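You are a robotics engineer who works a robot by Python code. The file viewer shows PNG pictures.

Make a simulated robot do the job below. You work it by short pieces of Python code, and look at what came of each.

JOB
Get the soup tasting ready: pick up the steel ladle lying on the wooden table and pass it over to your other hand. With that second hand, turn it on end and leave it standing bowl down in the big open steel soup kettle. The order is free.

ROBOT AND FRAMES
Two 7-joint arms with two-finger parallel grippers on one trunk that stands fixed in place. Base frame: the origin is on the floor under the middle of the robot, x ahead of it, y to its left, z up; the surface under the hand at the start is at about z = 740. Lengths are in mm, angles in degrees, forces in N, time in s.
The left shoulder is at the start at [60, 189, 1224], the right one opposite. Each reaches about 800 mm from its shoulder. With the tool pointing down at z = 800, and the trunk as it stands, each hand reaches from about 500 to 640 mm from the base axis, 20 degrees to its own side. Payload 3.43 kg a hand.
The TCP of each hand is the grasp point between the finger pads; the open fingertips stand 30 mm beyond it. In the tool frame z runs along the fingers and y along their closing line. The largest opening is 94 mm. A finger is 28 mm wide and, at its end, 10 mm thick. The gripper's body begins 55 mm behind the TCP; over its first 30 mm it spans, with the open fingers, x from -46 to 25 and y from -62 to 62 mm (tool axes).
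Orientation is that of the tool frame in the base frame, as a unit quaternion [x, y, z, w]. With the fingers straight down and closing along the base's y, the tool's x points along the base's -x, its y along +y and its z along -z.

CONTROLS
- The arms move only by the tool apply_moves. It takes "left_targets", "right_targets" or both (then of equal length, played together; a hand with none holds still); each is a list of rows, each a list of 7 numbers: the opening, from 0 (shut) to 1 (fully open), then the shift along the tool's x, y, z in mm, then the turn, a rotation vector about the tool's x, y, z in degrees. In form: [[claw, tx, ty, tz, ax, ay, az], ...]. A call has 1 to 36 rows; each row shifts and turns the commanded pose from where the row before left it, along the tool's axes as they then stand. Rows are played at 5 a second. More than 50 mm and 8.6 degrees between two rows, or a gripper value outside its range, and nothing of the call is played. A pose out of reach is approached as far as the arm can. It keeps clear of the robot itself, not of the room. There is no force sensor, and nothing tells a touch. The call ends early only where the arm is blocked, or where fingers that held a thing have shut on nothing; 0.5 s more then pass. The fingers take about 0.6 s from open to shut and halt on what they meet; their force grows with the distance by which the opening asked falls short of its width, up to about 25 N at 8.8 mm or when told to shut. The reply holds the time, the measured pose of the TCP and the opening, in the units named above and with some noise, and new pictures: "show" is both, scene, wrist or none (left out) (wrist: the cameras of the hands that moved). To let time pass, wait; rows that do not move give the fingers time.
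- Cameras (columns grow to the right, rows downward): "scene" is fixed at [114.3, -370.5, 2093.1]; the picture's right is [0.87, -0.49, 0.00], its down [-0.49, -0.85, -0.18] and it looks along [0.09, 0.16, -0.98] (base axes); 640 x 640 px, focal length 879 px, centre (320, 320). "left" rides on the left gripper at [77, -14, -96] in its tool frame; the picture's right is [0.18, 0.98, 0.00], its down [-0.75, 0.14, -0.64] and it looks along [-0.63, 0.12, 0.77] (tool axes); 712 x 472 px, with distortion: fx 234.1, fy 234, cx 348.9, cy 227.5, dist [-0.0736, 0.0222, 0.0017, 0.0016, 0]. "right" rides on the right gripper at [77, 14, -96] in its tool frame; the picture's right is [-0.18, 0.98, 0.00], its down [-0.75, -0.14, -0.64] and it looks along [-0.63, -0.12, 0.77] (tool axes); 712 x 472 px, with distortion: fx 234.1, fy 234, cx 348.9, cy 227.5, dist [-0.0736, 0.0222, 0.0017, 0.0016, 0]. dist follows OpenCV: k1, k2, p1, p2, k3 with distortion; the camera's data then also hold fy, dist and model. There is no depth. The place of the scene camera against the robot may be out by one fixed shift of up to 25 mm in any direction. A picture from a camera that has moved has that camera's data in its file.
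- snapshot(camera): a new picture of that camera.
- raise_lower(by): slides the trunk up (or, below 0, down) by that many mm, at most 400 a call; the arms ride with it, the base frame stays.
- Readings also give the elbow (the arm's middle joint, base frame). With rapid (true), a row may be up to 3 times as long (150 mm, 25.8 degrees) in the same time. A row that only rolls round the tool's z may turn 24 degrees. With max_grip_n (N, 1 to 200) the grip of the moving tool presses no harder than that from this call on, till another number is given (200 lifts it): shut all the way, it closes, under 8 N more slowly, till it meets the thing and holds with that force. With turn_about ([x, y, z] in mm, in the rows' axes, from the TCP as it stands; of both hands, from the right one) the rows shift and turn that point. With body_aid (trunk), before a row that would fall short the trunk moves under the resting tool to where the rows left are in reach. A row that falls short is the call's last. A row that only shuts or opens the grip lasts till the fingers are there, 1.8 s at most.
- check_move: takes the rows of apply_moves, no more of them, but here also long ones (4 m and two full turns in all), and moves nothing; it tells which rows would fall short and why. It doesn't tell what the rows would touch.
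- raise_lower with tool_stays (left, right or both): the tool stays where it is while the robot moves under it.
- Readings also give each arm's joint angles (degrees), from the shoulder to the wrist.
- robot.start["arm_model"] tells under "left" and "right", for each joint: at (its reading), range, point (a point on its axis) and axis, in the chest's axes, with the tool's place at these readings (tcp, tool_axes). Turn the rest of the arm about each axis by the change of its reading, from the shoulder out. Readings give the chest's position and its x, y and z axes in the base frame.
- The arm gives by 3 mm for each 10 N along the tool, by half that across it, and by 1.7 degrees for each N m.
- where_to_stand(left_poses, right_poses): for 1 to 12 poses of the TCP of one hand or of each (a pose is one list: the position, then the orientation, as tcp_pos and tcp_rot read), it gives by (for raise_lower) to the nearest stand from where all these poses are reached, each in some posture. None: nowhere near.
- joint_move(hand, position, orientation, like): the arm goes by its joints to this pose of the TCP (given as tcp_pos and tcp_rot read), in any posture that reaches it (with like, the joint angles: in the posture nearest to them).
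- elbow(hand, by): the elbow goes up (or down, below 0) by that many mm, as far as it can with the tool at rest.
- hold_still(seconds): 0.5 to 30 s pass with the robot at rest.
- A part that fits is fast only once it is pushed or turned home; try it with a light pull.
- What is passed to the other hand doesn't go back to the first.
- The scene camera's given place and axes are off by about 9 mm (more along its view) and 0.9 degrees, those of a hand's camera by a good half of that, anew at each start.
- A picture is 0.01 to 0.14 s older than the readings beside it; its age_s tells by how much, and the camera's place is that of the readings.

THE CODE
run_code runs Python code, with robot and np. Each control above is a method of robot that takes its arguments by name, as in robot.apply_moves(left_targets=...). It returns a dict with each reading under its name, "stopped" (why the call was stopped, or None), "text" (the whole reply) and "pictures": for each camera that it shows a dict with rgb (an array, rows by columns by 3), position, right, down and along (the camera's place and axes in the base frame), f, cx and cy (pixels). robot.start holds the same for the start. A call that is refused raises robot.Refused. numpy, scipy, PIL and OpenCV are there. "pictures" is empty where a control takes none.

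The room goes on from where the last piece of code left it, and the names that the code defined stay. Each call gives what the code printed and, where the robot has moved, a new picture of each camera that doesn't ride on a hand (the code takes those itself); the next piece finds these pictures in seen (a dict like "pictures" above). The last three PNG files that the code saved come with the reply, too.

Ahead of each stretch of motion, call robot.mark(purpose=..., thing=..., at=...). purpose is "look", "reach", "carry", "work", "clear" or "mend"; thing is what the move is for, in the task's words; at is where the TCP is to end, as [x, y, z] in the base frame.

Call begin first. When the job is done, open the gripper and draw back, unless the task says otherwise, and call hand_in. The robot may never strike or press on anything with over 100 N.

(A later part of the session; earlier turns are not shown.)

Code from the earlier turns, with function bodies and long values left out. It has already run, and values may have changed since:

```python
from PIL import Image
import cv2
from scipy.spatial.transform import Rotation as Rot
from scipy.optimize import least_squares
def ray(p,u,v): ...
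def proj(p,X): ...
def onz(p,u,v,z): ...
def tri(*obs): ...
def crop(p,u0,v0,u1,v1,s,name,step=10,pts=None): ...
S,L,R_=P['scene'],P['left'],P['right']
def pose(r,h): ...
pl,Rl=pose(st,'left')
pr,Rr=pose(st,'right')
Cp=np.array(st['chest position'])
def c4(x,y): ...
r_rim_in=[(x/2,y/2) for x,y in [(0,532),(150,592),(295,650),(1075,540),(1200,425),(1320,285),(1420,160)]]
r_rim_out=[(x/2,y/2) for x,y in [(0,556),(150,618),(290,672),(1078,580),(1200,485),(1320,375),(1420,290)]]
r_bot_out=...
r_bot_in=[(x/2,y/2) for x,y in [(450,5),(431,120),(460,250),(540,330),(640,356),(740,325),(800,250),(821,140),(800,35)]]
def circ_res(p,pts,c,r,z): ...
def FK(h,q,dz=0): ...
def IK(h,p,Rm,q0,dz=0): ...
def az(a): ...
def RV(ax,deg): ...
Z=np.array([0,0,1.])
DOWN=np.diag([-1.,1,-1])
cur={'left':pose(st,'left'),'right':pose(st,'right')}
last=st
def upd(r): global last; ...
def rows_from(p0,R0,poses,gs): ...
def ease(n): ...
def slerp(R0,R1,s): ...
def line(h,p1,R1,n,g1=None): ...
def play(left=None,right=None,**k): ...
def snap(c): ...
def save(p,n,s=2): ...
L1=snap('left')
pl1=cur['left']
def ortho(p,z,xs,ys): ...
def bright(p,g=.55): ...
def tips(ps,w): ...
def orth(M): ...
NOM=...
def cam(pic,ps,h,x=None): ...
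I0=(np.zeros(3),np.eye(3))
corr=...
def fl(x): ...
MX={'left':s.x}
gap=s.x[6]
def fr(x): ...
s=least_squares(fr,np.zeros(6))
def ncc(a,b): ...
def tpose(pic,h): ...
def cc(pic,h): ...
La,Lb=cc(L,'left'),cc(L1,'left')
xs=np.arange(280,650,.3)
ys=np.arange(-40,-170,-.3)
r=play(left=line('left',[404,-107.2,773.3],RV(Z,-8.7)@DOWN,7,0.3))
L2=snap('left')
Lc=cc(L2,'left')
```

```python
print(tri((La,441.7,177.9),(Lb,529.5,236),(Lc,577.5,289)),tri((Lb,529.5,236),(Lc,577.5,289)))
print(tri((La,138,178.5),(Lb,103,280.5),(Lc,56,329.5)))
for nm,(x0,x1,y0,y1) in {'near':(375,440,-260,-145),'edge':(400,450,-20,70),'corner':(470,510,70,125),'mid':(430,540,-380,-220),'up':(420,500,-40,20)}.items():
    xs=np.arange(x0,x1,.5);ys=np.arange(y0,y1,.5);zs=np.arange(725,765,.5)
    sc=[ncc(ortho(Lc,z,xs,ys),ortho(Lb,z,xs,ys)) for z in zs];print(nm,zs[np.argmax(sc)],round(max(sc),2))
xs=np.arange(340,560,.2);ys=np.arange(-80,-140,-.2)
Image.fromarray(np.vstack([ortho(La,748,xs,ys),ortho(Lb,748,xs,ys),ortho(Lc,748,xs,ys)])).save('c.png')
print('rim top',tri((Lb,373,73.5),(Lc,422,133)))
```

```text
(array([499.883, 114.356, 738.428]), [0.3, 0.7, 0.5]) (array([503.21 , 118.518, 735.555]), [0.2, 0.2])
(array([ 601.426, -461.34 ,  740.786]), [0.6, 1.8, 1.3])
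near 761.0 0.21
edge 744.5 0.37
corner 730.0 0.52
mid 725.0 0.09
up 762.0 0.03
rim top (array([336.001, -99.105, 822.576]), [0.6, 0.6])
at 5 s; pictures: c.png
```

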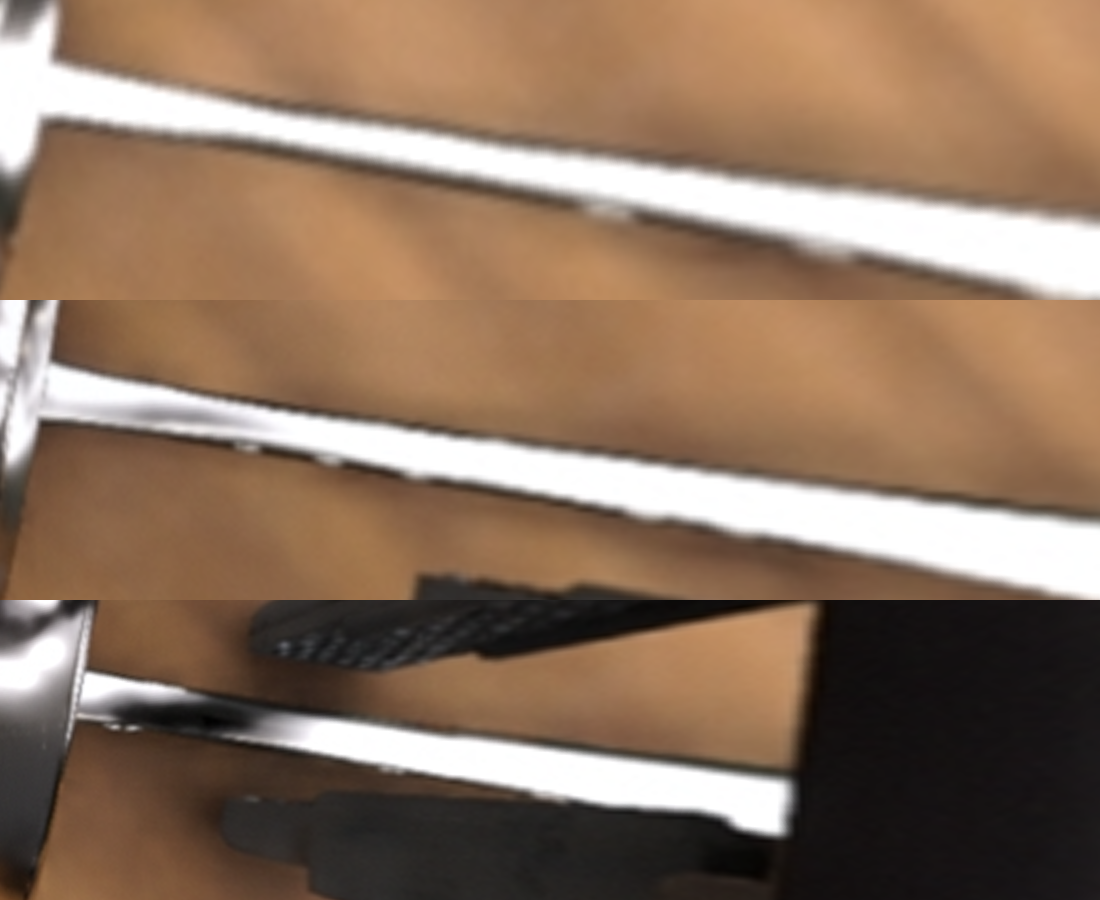

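```python
r=play(left=[[0.2,0,0,1.8,0,0,0],[0,0,0,0,0,0,0]])
L3=snap('left');save(L3,'a.png');cur['left']=tpose(L3,'left');print(cur['left']);GRASP=cur['left']
Ld=cc(L3,'left')
crop(bright(L3,.7),270,110,450,300,6,'b.png',pts=proj(Ld,tips(cur['left'],r['left_gripper_width']+gap)))
```

```text
time_s: 5.4
left_tcp_pos: [404.8, -105.6, 771.4]
left_tcp_rot: [0.075, 0.997, -0.002, 0.002]
left_gripper_width: 10.9
left_joint angles: [-40.5, 80.1, 11.1, 66.3, 0.2, 22.1, 31.7]
left_elbow: [300.7, -13.8, 1213.7]
right_tcp_pos: [261.1, -401.1, 1023.5]
right_tcp_rot: [-0.001, 1.0, 0.001, -0.001]
right_gripper_width: 94.1
right_joint angles: [46.3, 1.9, 46.3, 107.3, 0.0, 24.6, -46.3]
right_elbow: [162.2, -293.4, 1464.3]
left joints allow a turn about the tool's z of: [200.0, -140.0]
trunk travel left (down, up): [-796.0, 194.0]
chest position: [1.9, -1.5, 1223.5]
chest axes: [[1.0, 0.0, -0.0013], [0.0, 1.0, 0.0015], [0.0013, -0.0015, 1.0]]
(array([ 403.768, -107.386,  772.287]), array([[-0.989,  0.149,  0.003],
       [ 0.149,  0.989, -0.004],
       [-0.003, -0.004, -1.   ]]))
at 5 s; pictures: scene, a.png, b.png
```

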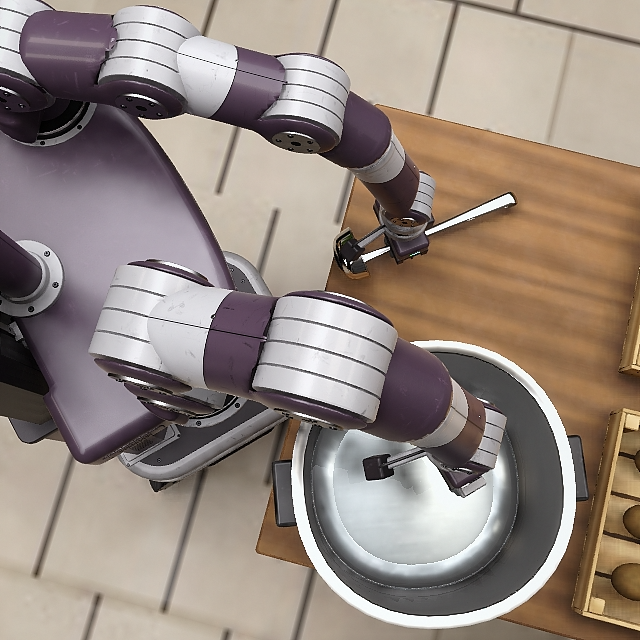

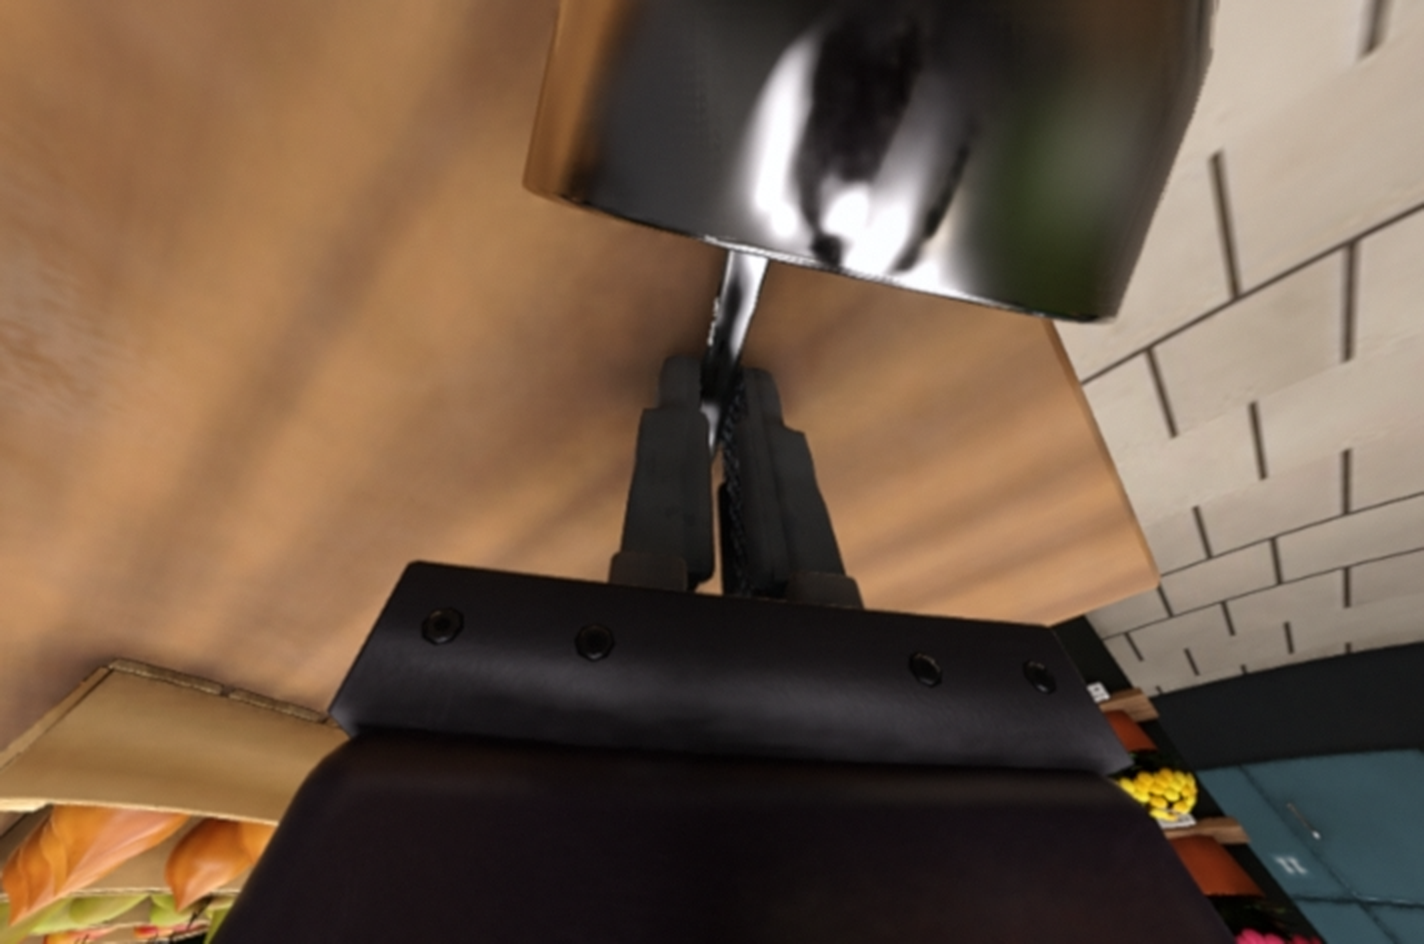

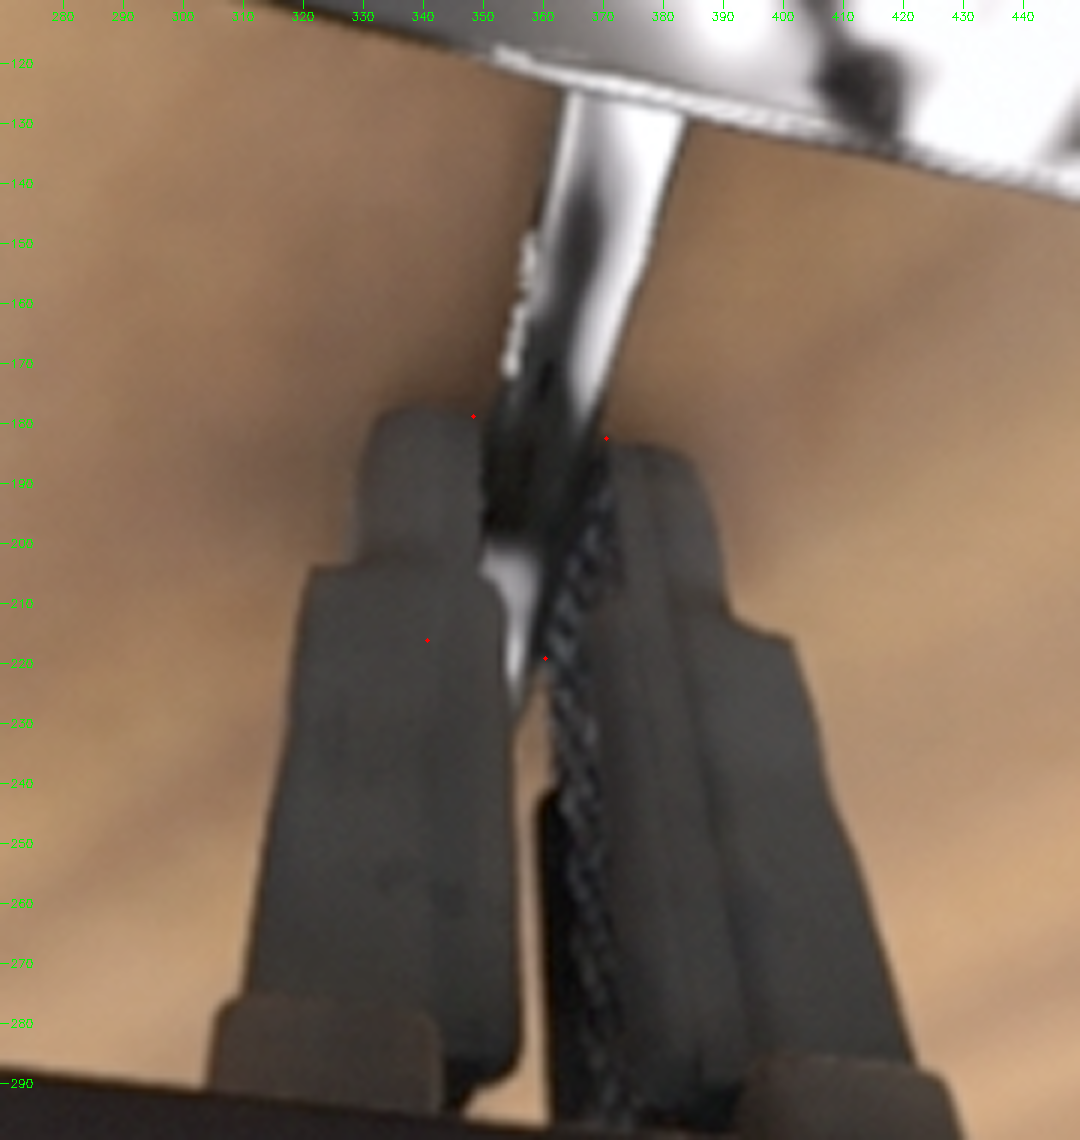

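```python
robot.mark(purpose='carry',thing='steel ladle',at=[404,-107,942])
r=robot.raise_lower(by=170);upd(r)
L4=snap('left');save(L4,'a.png');R1=snap('right');save(R1,'b.png');S1=snap('scene')
print(tpose(L4,'left')[0],tpose(R1,'right')[0])
```

```text
time_s: 7.9
left_tcp_pos: [405.2, -106.9, 938.3]
left_tcp_rot: [0.075, 0.997, -0.003, 0.001]
left_gripper_width: 10.9
left_joint angles: [-40.5, 80.6, 9.5, 67.5, 0.4, 21.8, 31.6]
left_elbow: [300.5, -15.9, 1382.0]
right_tcp_pos: [262.4, -401.2, 1194.1]
right_tcp_rot: [-0.001, 1.0, 0.001, -0.001]
right_gripper_width: 94.1
right_joint angles: [46.3, 2.1, 45.6, 107.8, 0.0, 24.6, -46.3]
right_elbow: [159.9, -294.0, 1630.3]
trunk travel left (down, up): [-966.0, 24.0]
chest position: [2.7, -3.0, 1391.7]
chest axes: [[1.0, 0.0, -0.0016], [0.0, 1.0, 0.0018], [0.0016, -0.0018, 1.0]]
[ 405.34  -107.109  939.278] [ 262.063 -400.243 1194.608]
at 8 s; pictures: scene, a.png, b.png
```

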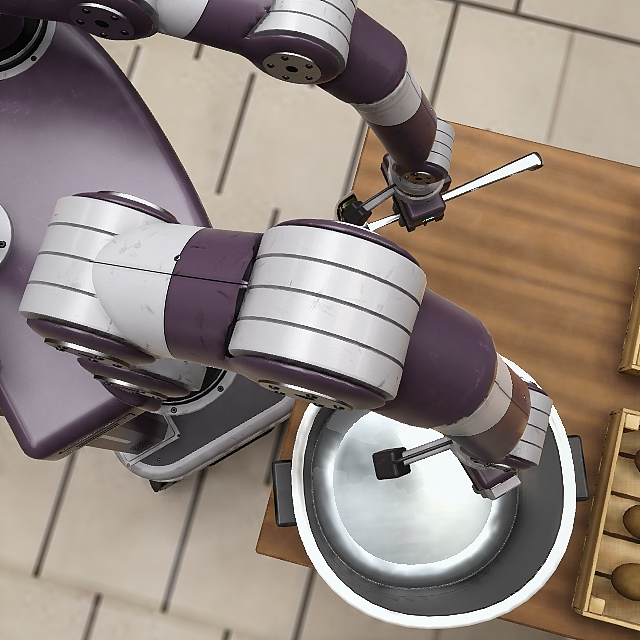

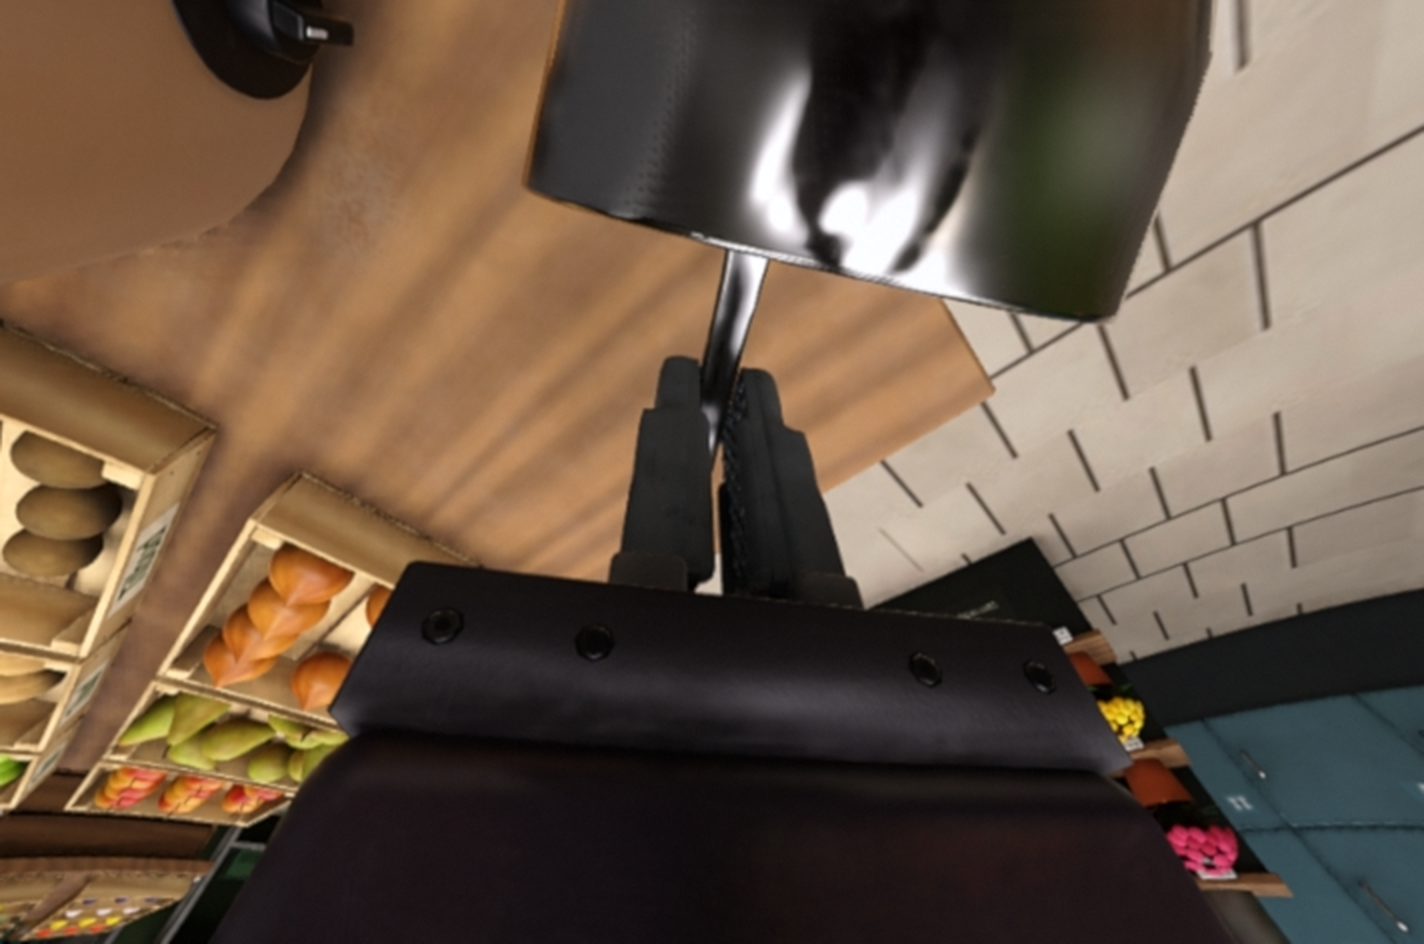

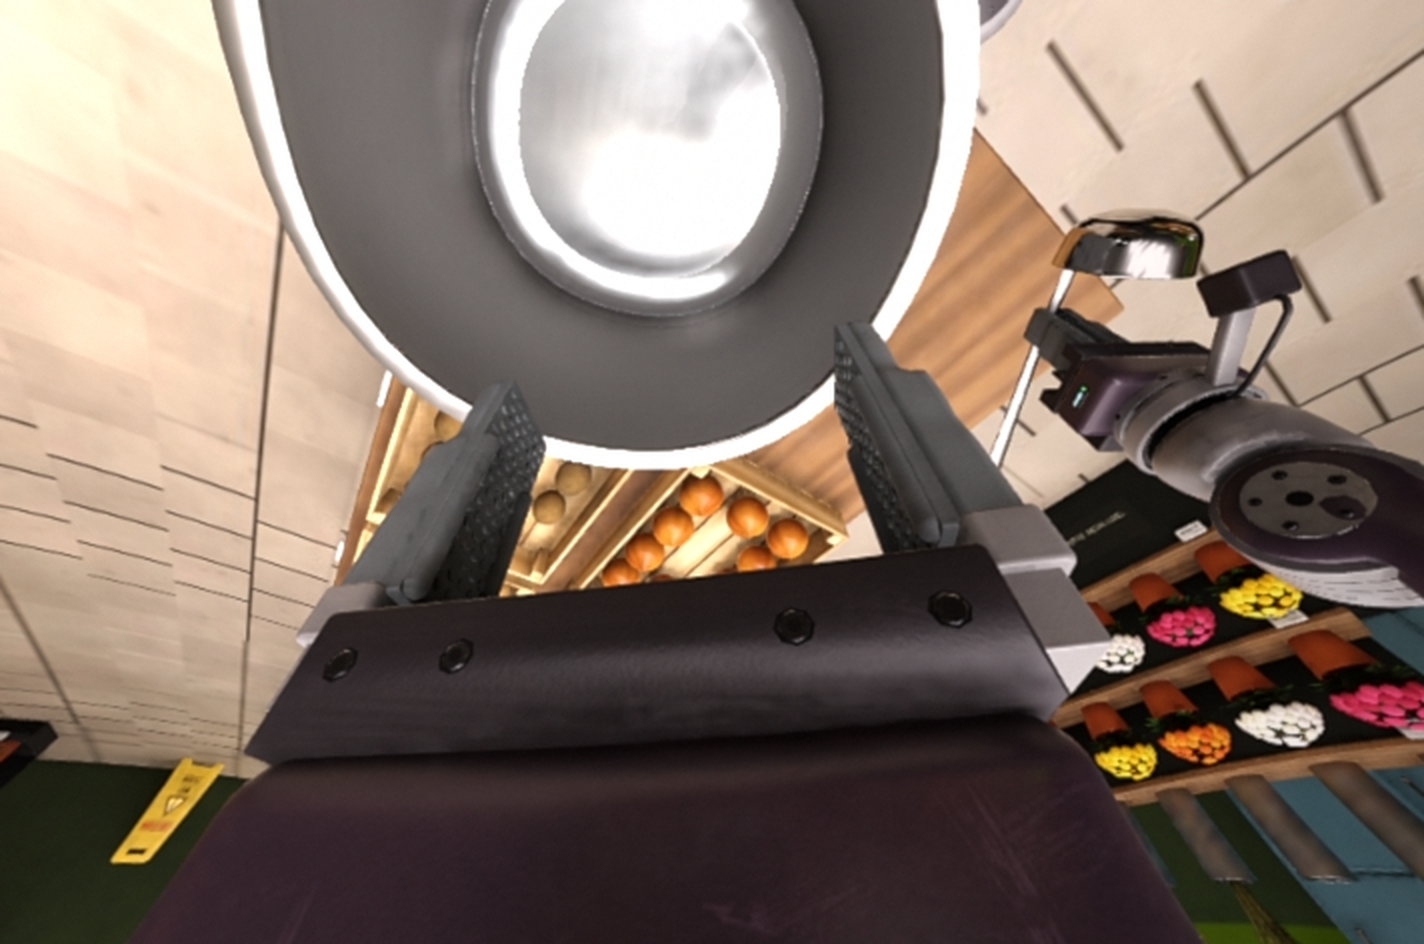

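```python
Ra,Rb=cc(R_,'right'),cc(R1,'right')
h=lambda l:[(x/2-.25,y/2-.25) for x,y in l]
b_rim_in=h([(259,0),(283,130),(330,255),(390,340),(465,402),(550,437),(660,450),(750,430),(830,378),(875,318),(925,200),(944,90),(937,5)])
b_rim_out=h([(213,0),(245,120),(283,228),(340,322),(390,374),(455,418),(550,456),(660,469),(750,452),(830,403),(890,338),(945,230),(973,128),(979,20)])
b_bot_out=h([(490,3),(473,100),(490,200),(550,280),(650,316),(740,295),(800,215),(823,115),(792,3)])
b_bot_in=h([(560,3),(525,70),(521,140),(545,210),(600,262),(655,276),(720,260),(765,200),(781,120),(765,60)])
fits={}
for n,a,b,x0 in [('rim_out',r_rim_out,b_rim_out,[240,-450,180,1040]),('rim_in',r_rim_in,b_rim_in,[240,-450,170,1040]),('bot_out',r_bot_out,b_bot_out,[240,-450,160,780]),('bot_in',r_bot_in,b_bot_in,[240,-450,120,750])]:
    s=least_squares(lambda x:circ_res(Ra,a,x[:2],x[2],x[3])+circ_res(Rb,b,x[:2],x[2],x[3]),x0);fits[n]=s.x
    print(n,s.x,np.round(s.fun,1))
def ring(x,n=72):
    th=np.linspace(0,2*np.pi,n,endpoint=False);return np.stack([x[0]+x[2]*np.cos(th),x[1]+x[2]*np.sin(th),x[3]+0*th],1)
pts=np.vstack([ring(x) for x in fits.values()])
crop(Ra,160,0,460,220,4,'a.png',20,proj(Ra,pts[144:]))
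crop(Rb,200,0,440,180,5,'b.png',20,proj(Rb,pts))
crop(Rb,480,90,660,250,7,'c.png',10)
```

```text
rim_out [ 230.709 -430.897  170.682 1038.431] [-2.5 -1.3  0.4  0.6  0.5  0.8  1.7 -1.3 -2.   0.5  2.7  2.7  0.5 -1.8
 -0.6  1.4 -0.5 -1.8 -2.2  0.3  1.7]
rim_in [ 229.302 -429.386  155.313 1037.748] [-0.5 -1.2 -0.5  0.1  0.6  0.9  0.9 -0.6 -1.3  0.5  1.7  1.6 -1.  -0.6
  0.9  0.8 -2.1 -2.3  0.8  1. ]
bot_out [ 229.516 -430.23   148.297  825.614] [-2.7 -1.6  2.4 -0.1 -1.1  1.8 -3.6  2.2  2.8  1.1 -1.5  1.2  1.7 -1.1
  2.4 -3.8 -0.3  0.3]
bot_in [ 226.547 -427.902  113.823  812.207] [-1.1 -3.6  0.9  0.8 -0.3  1.1  0.3 -0.1  2.1  2.6  0.9 -0.2  0.2 -0.2
 -0.7  1.8 -2.7 -0.7 -1.2]
at 8 s; pictures: a.png, b.png, c.png
```

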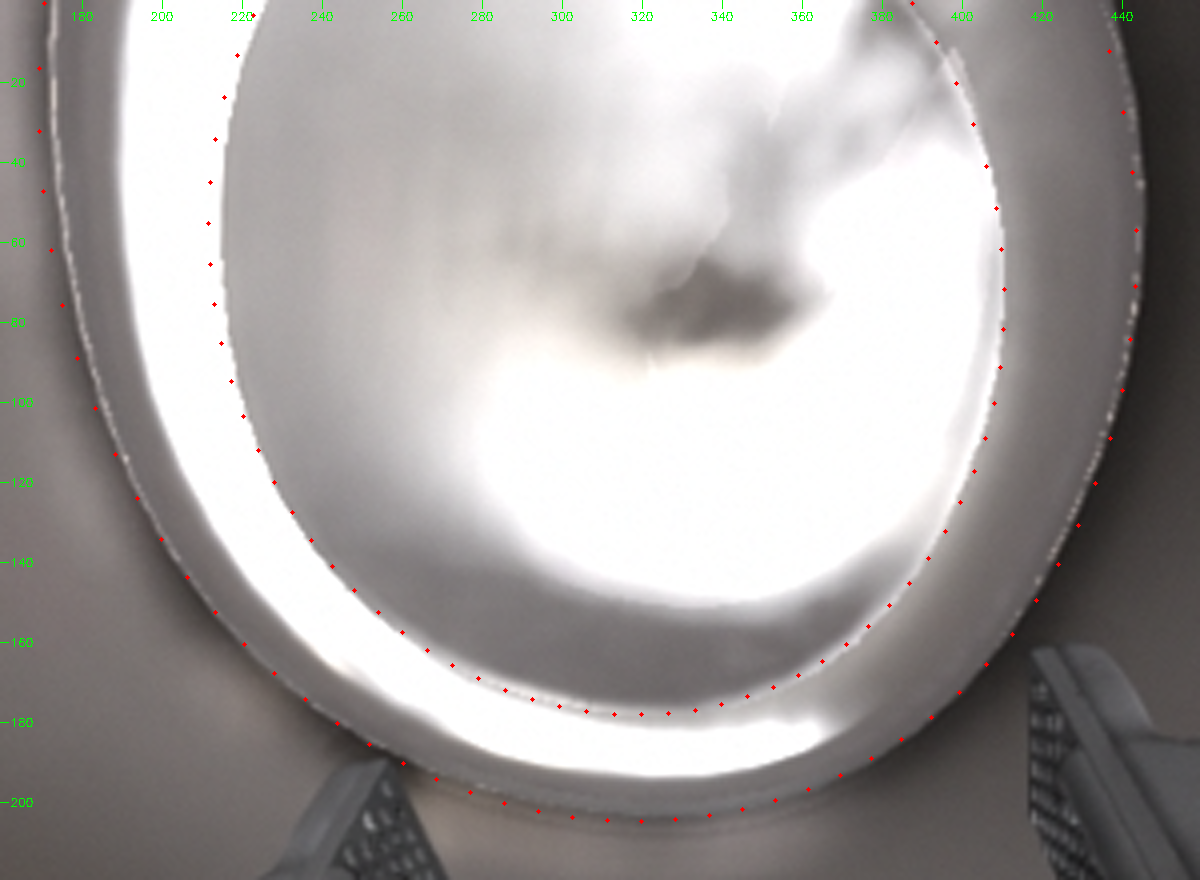

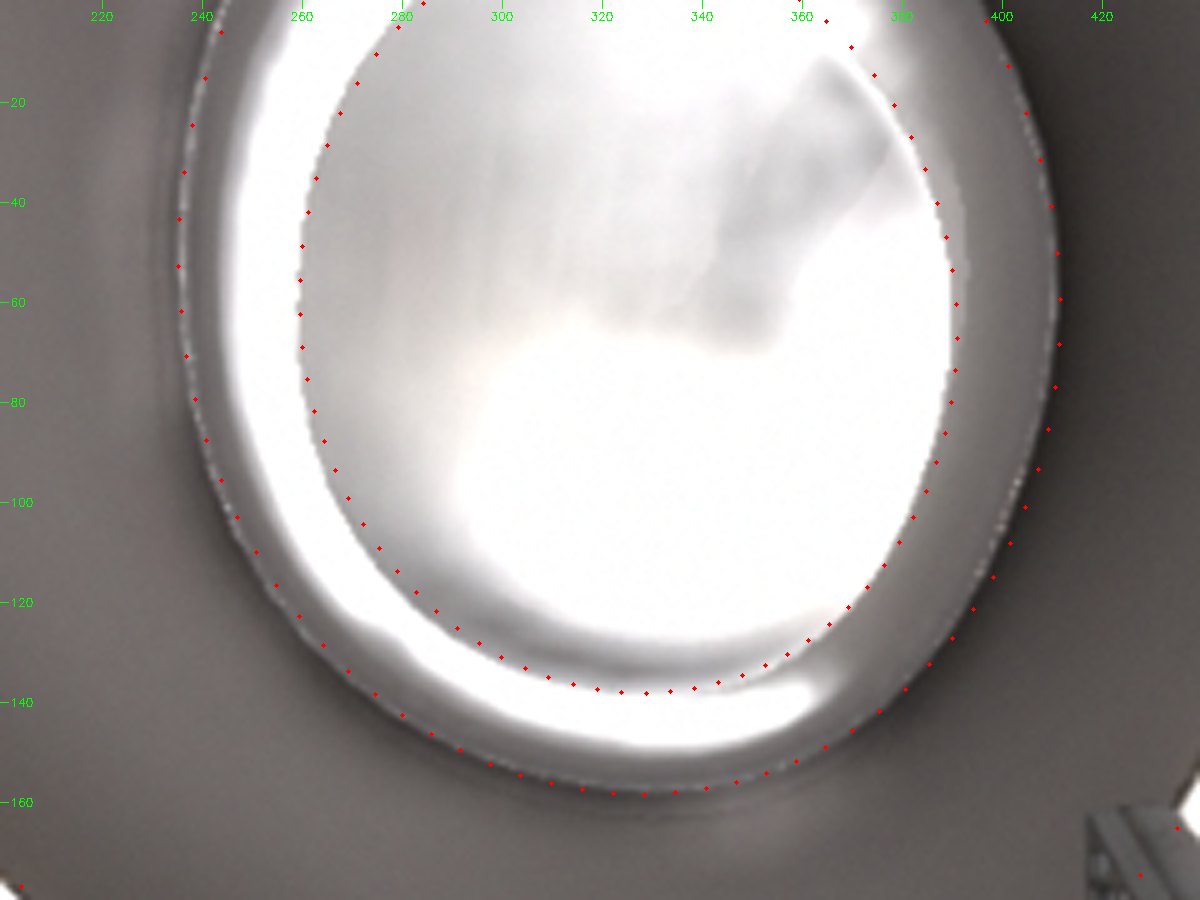

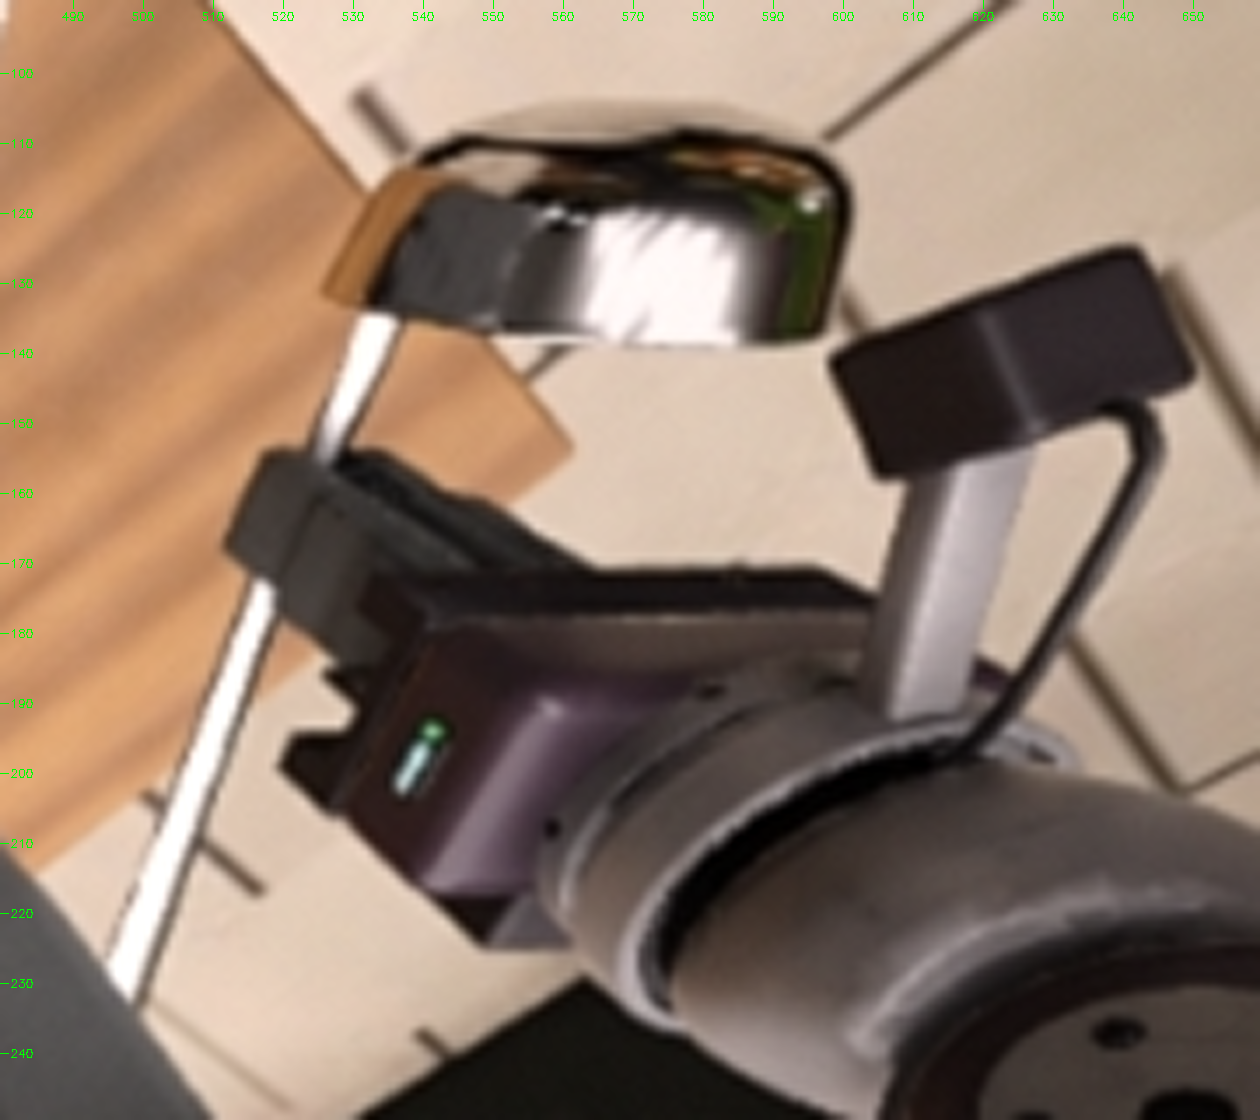

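```python
KC=np.array([229,-430,0.]);DZ=last['chest position'][2]-Cp[2]
cur['left']=tpose(L4,'left');cur['right']=tpose(R1,'right')
al,be=70,30;G=np.array([460,-245,1165.]);d=az(al+be)
zr=az(al);Rh=np.stack([np.cross(-Z,zr),-Z,zr],1)
pre=G-95*zr
PL=G+187*d+27*Z;RL=RV(Z,al+be-180)@DOWN
q0=np.array(last['right_joint angles']);q1,e=IK('right',pre,Rh,[45,60,40,65,-100,-95,-75],DZ);print(q1,e)
def trap(n,a=.25):
    t=(np.arange(n)+.5)/n;v=np.minimum(1,np.minimum(t,1-t)/a);v=np.sin(v*np.pi/2);return np.cumsum(v)/v.sum()
def resample(ps,n,w=4.,a=.25):
    dd=[0]+[np.hypot(np.linalg.norm(b[0]-a_[0]),w*np.degrees(Rot.from_matrix(a_[1].T@b[1]).magnitude())) for a_,b in zip(ps,ps[1:])]
    c=np.cumsum(dd);out=[];us=[]
    for s in trap(n,a):
        u=np.interp(s*c[-1],c,np.arange(len(ps)));i=min(int(u),len(ps)-2);f=u-i
        out.append((ps[i][0]+f*(ps[i+1][0]-ps[i][0]),slerp(ps[i][1],ps[i+1][1],f)));us.append(u/(len(ps)-1))
    return out,np.array(us)
def qpath(u):
    q=q0+u*(q1-q0)
    q[5]=q0[5]+(1-(1-u)**1.25)*(q1[5]-q0[5])
    v=max(0,(u-.2)/.8);v=(np.sqrt(v*v+.04)-.2)/(np.sqrt(1.04)-.2)
    q[4]=q0[4]+v*(q1[4]-q0[4]);return q
U=np.linspace(0,1,201);f0=FK('right',q0,DZ)
ps=[]
for u in U:
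    p,Rm,_=FK('right',qpath(u),DZ);ps.append((p+(1-u)*(cur['right'][0]-f0[0]),orth(Rm)))
n=28
pr_path,us=resample(ps,n,6)
sl=np.r_[trap(20,.4),np.ones(n-20)]
pl_path=[(cur['left'][0]+s*(PL-cur['left'][0]),slerp(cur['left'][1],RL,s)) for s in sl]
rowsR=rows_from(*cur['right'],pr_path,1-.45*trap(n));rowsL=rows_from(*cur['left'],pl_path,[0]*n)
HB=np.array([[x,y,z] for x in(-14,14) for y in(-60,0,60) for z in(30,)]+[[x,y,-55] for x in(-46,25) for y in(-62,62)]+[[95,14,-85],[45,0,-205],[-45,0,-205],[0,45,-205],[0,-45,-205]])
for (p,Rm),(p2,R2),u,row in zip(pr_path,pl_path,us,rowsR):
    W=p+HB@Rm.T;tip=p2+R2@[-216,0,27]
    print(p.round(),Rm[:,2].round(2),qpath(u).round(),'minz',W[:,2].min().round(),'tipdist',np.linalg.norm(W-tip,axis=1).min().round(),np.linalg.norm(row[1:4]).round(),np.linalg.norm(row[4:]).round(1))
print(robot.check_move(left_targets=rowsL,right_targets=rowsR)['text'])
```

```text
[  48.745   68.086   31.199   54.136 -116.127 -102.423  -66.316] 0.004493160348005697
[ 265. -403. 1194.] [ 0.01 -0.01 -1.  ] [ 46.   2.  46. 108.   0.  24. -46.] minz 1163.0 tipdist 467.0 4.0 0.9
[ 273. -412. 1192.] [ 0.04 -0.04 -1.  ] [ 46.   3.  45. 107.   0.  21. -47.] minz 1160.0 tipdist 458.0 12.0 2.4
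[ 287. -427. 1190.] [ 0.08 -0.09 -0.99] [ 46.   5.  45. 105.   0.  18. -47.] minz 1154.0 tipdist 445.0 20.0 3.9
[ 305. -446. 1189.] [ 0.14 -0.15 -0.98] [ 46.   7.  45. 104.   0.  13. -48.] minz 1148.0 tipdist 428.0 26.0 5.2
[ 326. -469. 1188.] [ 0.22 -0.23 -0.95] [ 47.  10.  44. 102.   0.   6. -49.] minz 1143.0 tipdist 410.0 31.0 6.2
[ 349. -495. 1190.] [ 0.29 -0.31 -0.9 ] [ 47.  13.  43.  99.   0.  -0. -50.] minz 1140.0 tipdist 394.0 34.0 7.0
[ 372. -521. 1194.] [ 0.37 -0.39 -0.84] [ 47.  16.  43.  97.  -0.  -8. -50.] minz 1139.0 tipdist 380.0 35.0 7.5
[ 394. -544. 1201.] [ 0.45 -0.46 -0.77] [ 47.  19.  42.  94.  -2. -15. -51.] minz 1142.0 tipdist 369.0 33.0 7.8
[ 417. -561. 1208.] [ 0.52 -0.51 -0.68] [ 47.  22.  41.  91.  -6. -22. -52.] minz 1146.0 tipdist 355.0 29.0 8.3
[ 439. -571. 1216.] [ 0.6  -0.53 -0.6 ] [ 47.  25.  41.  89. -10. -28. -53.] minz 1151.0 tipdist 333.0 26.0 8.6
[ 461. -575. 1224.] [ 0.69 -0.51 -0.52] [ 47.  28.  40.  87. -16. -34. -54.] minz 1158.0 tipdist 309.0 24.0 8.7
[ 482. -574. 1231.] [ 0.77 -0.48 -0.43] [ 47.  31.  39.  84. -22. -40. -55.] minz 1164.0 tipdist 284.0 22.0 8.8
[ 501. -567. 1237.] [ 0.84 -0.41 -0.36] [ 47.  34.  39.  82. -28. -46. -56.] minz 1169.0 tipdist 260.0 21.0 8.9
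[ 518. -555. 1241.] [ 0.9  -0.33 -0.29] [ 48.  36.  38.  80. -35. -51. -57.] minz 1174.0 tipdist 236.0 21.0 8.9
[ 532. -539. 1244.] [ 0.95 -0.22 -0.22] [ 48.  39.  38.  78. -41. -57. -57.] minz 1178.0 tipdist 214.0 21.0 8.9
[ 542. -519. 1245.] [ 0.98 -0.1  -0.17] [ 48.  42.  37.  76. -48. -62. -58.] minz 1179.0 tipdist 194.0 22.0 8.9
[ 548. -497. 1244.] [ 0.99  0.03 -0.12] [ 48.  44.  36.  73. -55. -67. -59.] minz 1179.0 tipdist 177.0 23.0 8.8
[ 549. -474. 1241.] [ 0.98  0.16 -0.08] [ 48.  47.  36.  71. -62. -72. -60.] minz 1177.0 tipdist 160.0 24.0 8.7
[ 545. -450. 1236.] [ 0.95  0.3  -0.05] [ 48.  50.  35.  69. -69. -77. -61.] minz 1174.0 tipdist 146.0 25.0 8.6
[ 537. -426. 1229.] [ 0.9   0.43 -0.02] [ 48.  53.  35.  67. -76. -82. -62.] minz 1167.0 tipdist 132.0 26.0 8.6
[ 524. -404. 1221.] [ 0.83  0.55 -0.  ] [ 48.  55.  34.  64. -83. -86. -62.] minz 1158.0 tipdist 122.0 27.0 8.5
[ 508. -383. 1211.] [0.74 0.67 0.01] [ 48.  58.  33.  62. -90. -90. -63.] minz 1149.0 tipdist 97.0 28.0 8.3
[ 489. -366. 1201.] [0.65 0.76 0.01] [ 48.  61.  33.  60. -97. -94. -64.] minz 1138.0 tipdist 73.0 27.0 7.8
[ 470. -353. 1190.] [0.55 0.83 0.02] [  49.   63.   32.   58. -103.  -97.  -65.] minz 1127.0 tipdist 54.0 25.0 6.9
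[ 452. -344. 1181.] [0.46 0.89 0.01] [  49.   65.   32.   56. -109. -100.  -65.] minz 1118.0 tipdist 42.0 22.0 5.7
[ 439. -338. 1173.] [0.4  0.92 0.01] [  49.   67.   31.   55. -113. -101.  -66.] minz 1110.0 tipdist 42.0 17.0 4.3
[ 430. -335. 1167.] [0.36 0.93 0.  ] [  49.   68.   31.   54. -115. -102.  -66.] minz 1105.0 tipdist 40.0 11.0 2.6
[ 428. -334. 1165.] [ 0.34  0.94 -0.  ] [  49.   68.   31.   54. -116. -102.  -66.] minz 1103.0 tipdist 40.0 4.0 0.9
every row is in reach
at 8 s; pictures: scene
```

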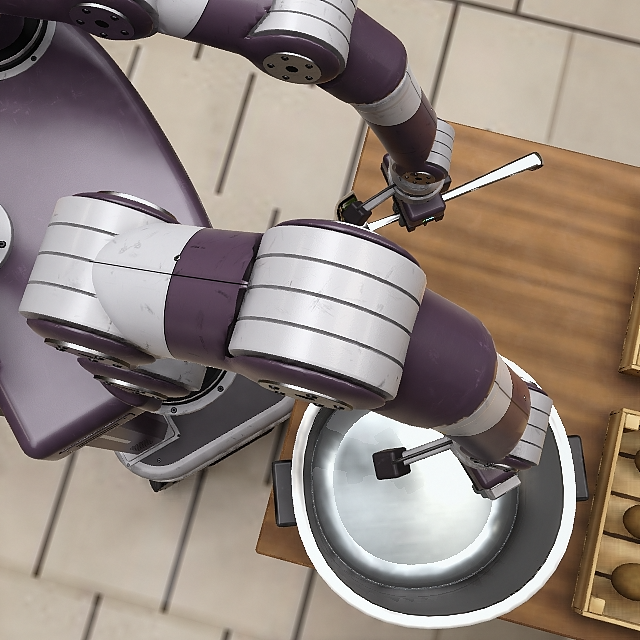

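```python
n=30
pr_path,us=resample(ps,n,6)
sl=np.r_[trap(22,.4),np.ones(n-22)]
pl_path=[(cur['left'][0]+s*(PL-cur['left'][0]),slerp(cur['left'][1],RL,s)) for s in sl]
rowsR=rows_from(*cur['right'],pr_path,1-.45*trap(n));rowsL=rows_from(*cur['left'],pl_path,[0]*n)
print(max(np.linalg.norm(x[4:]) for x in rowsR))
t=robot.check_move(left_targets=rowsL,right_targets=rowsR)['text'];print(t)
assert 'every row' in t
robot.mark(purpose='carry',thing='steel ladle, to pass it to the other hand',at=[float(x) for x in PL.round()])
r=play(left=rowsL,right=rowsR)
L5=snap('left');save(L5,'a.png');R2=snap('right');save(R2,'b.png');S2=snap('scene')
cur['left']=tpose(L5,'left');cur['right']=tpose(R2,'right');print(cur,PL,pre)
```

```text
8.31621259492425
every row is in reach
time_s: 15.1
left_tcp_pos: [426.5, -59.6, 1193.4]
left_tcp_rot: [0.643, 0.766, 0.002, -0.001]
left_gripper_width: 10.9
left_joint angles: [-34.0, 40.5, 8.2, 93.3, -0.1, 37.8, -45.8]
left_elbow: [264.4, 52.3, 1592.4]
right_tcp_pos: [425.9, -334.2, 1166.6]
right_tcp_rot: [-0.695, 0.122, -0.127, 0.697]
right_gripper_width: 53.1
right_joint angles: [48.8, 62.5, 43.6, 44.8, -115.4, -103.5, -64.4]
right_elbow: [248.8, -403.0, 1387.8]
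left joints allow a turn about the tool's z of: [120.0, -210.0]
right joints allow a turn about the tool's z of: [240.0, -120.0]
trunk travel left (down, up): [-966.0, 24.0]
chest position: [2.9, -2.9, 1391.7]
chest axes: [[1.0, 0.0, -0.0018], [0.0, 1.0, 0.0017], [0.0018, -0.0017, 1.0]]
{'left': (array([ 425.797,  -58.345, 1194.646]), array([[-0.173,  0.985,  0.002],
       [ 0.985,  0.173,  0.003],
       [ 0.002,  0.002, -1.   ]])), 'right': (array([ 425.523, -334.264, 1166.459]), array([[ 0.938,  0.008,  0.346],
       [-0.346, -0.   ,  0.938],
       [ 0.007, -1.   ,  0.002]]))} [ 427.528  -60.841 1192.   ] [ 427.508 -334.271 1165.   ]
at 15 s; pictures: scene, a.png, b.png
```

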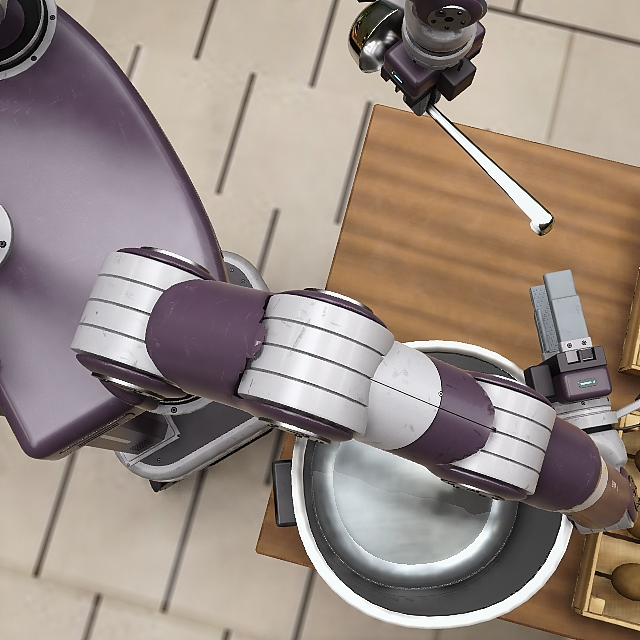

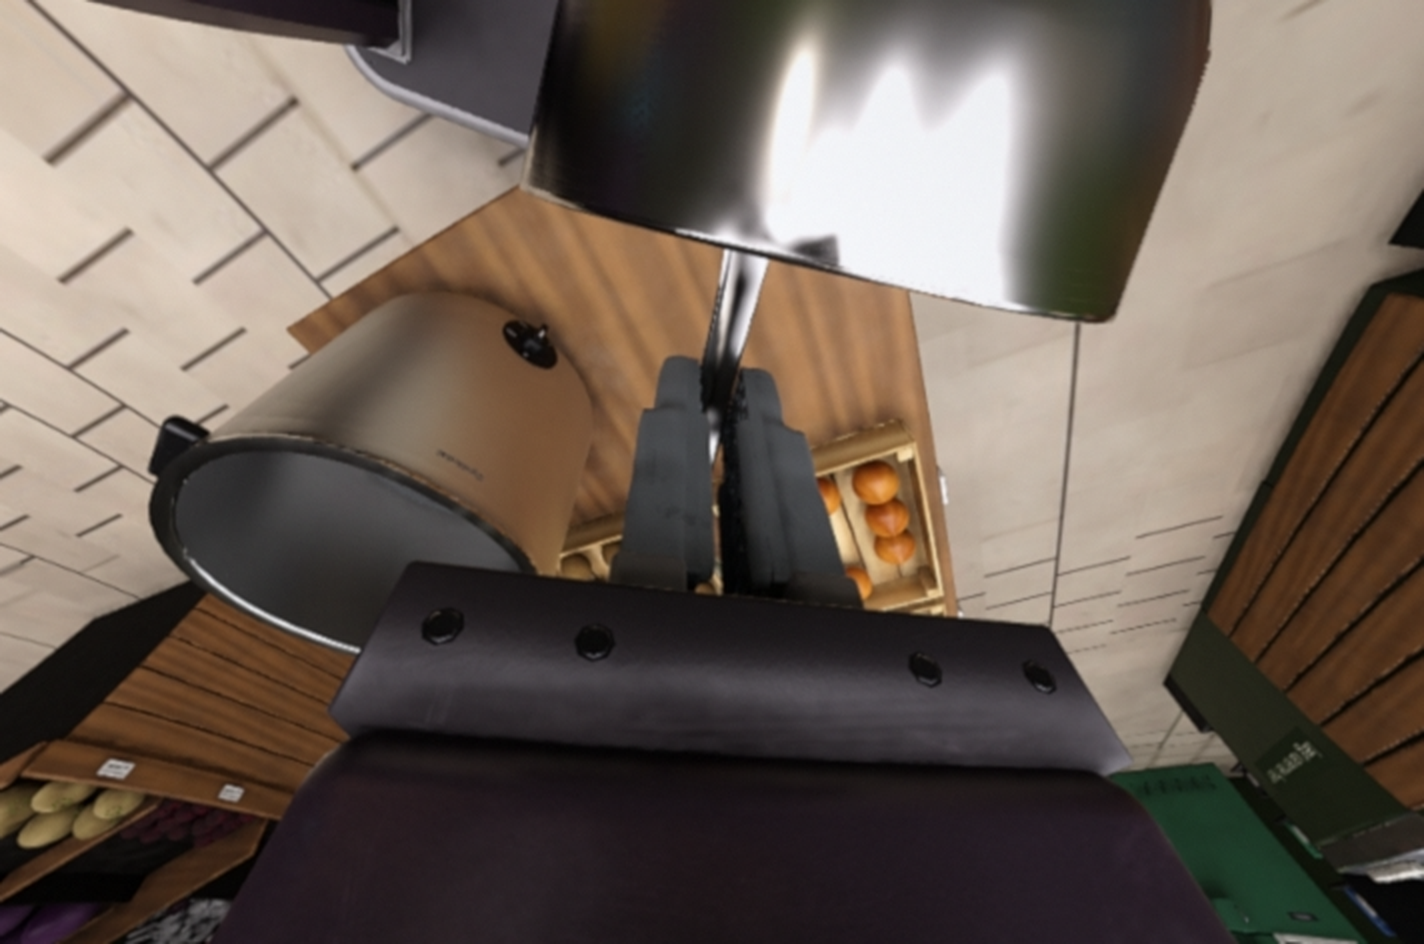

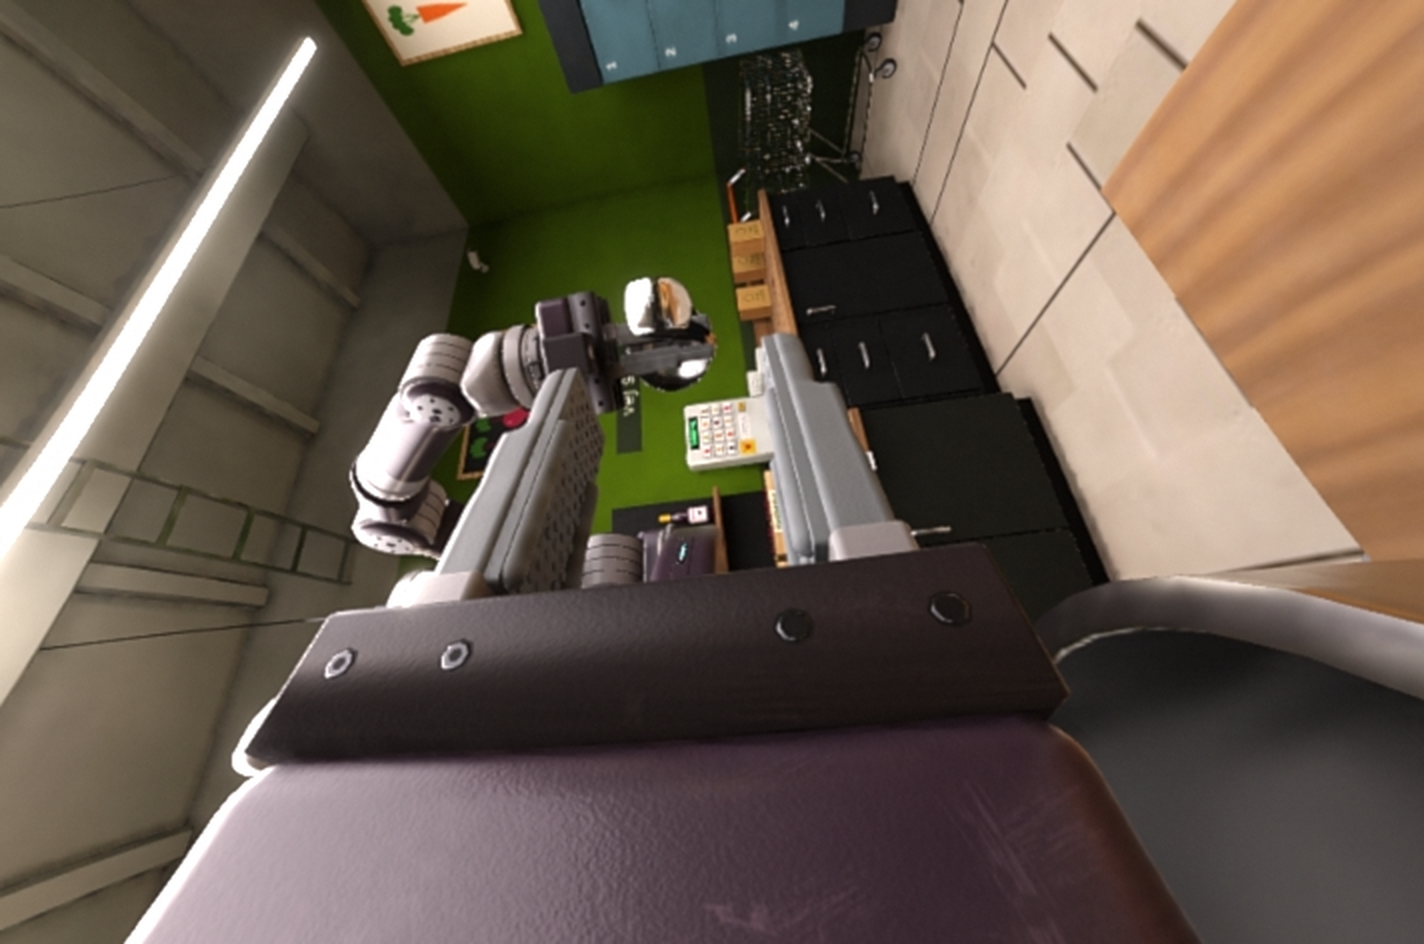

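```python
Rc=cc(R2,'right');Le=cc(L5,'left')
pL,RLm=cur['left']
hl=np.array([pL+RLm@[-x,0,27] for x in range(0,217,36)])
def avg(c,n=6):
    ps=[snap(c) for _ in range(n)];q=dict(ps[0]);q['rgb']=np.mean([p['rgb'] for p in ps],0).round().astype(np.uint8);return q
R2a=avg('right');S2a=avg('scene')
crop(bright(R2a,.75),285,125,385,210,12,'a.png',5,proj(Rc,hl))
crop(S2a,490,170,590,300,9,'b.png',10,proj(S2,hl))
crop(S1,490,130,570,195,12,'c.png',10)
print(proj(Rc,hl),proj(S2,hl),proj(Rc,tips(cur['left'],11)))
```

```text
[[354.051 169.099]
 [352.56  167.431]
 [350.729 165.385]
 [348.429 162.816]
 [345.454 159.496]
 [341.455 155.037]
 [335.795 148.738]] [[423.437  99.658]
 [444.506 122.916]
 [465.791 146.414]
 [487.297 170.154]
 [509.025 194.14 ]
 [530.98  218.377]
 [553.166 242.867]] [[356.781 172.653]
 [355.894 171.697]
 [355.843 166.115]
 [354.882 164.667]]
at 15 s; pictures: a.png, b.png, c.png
```

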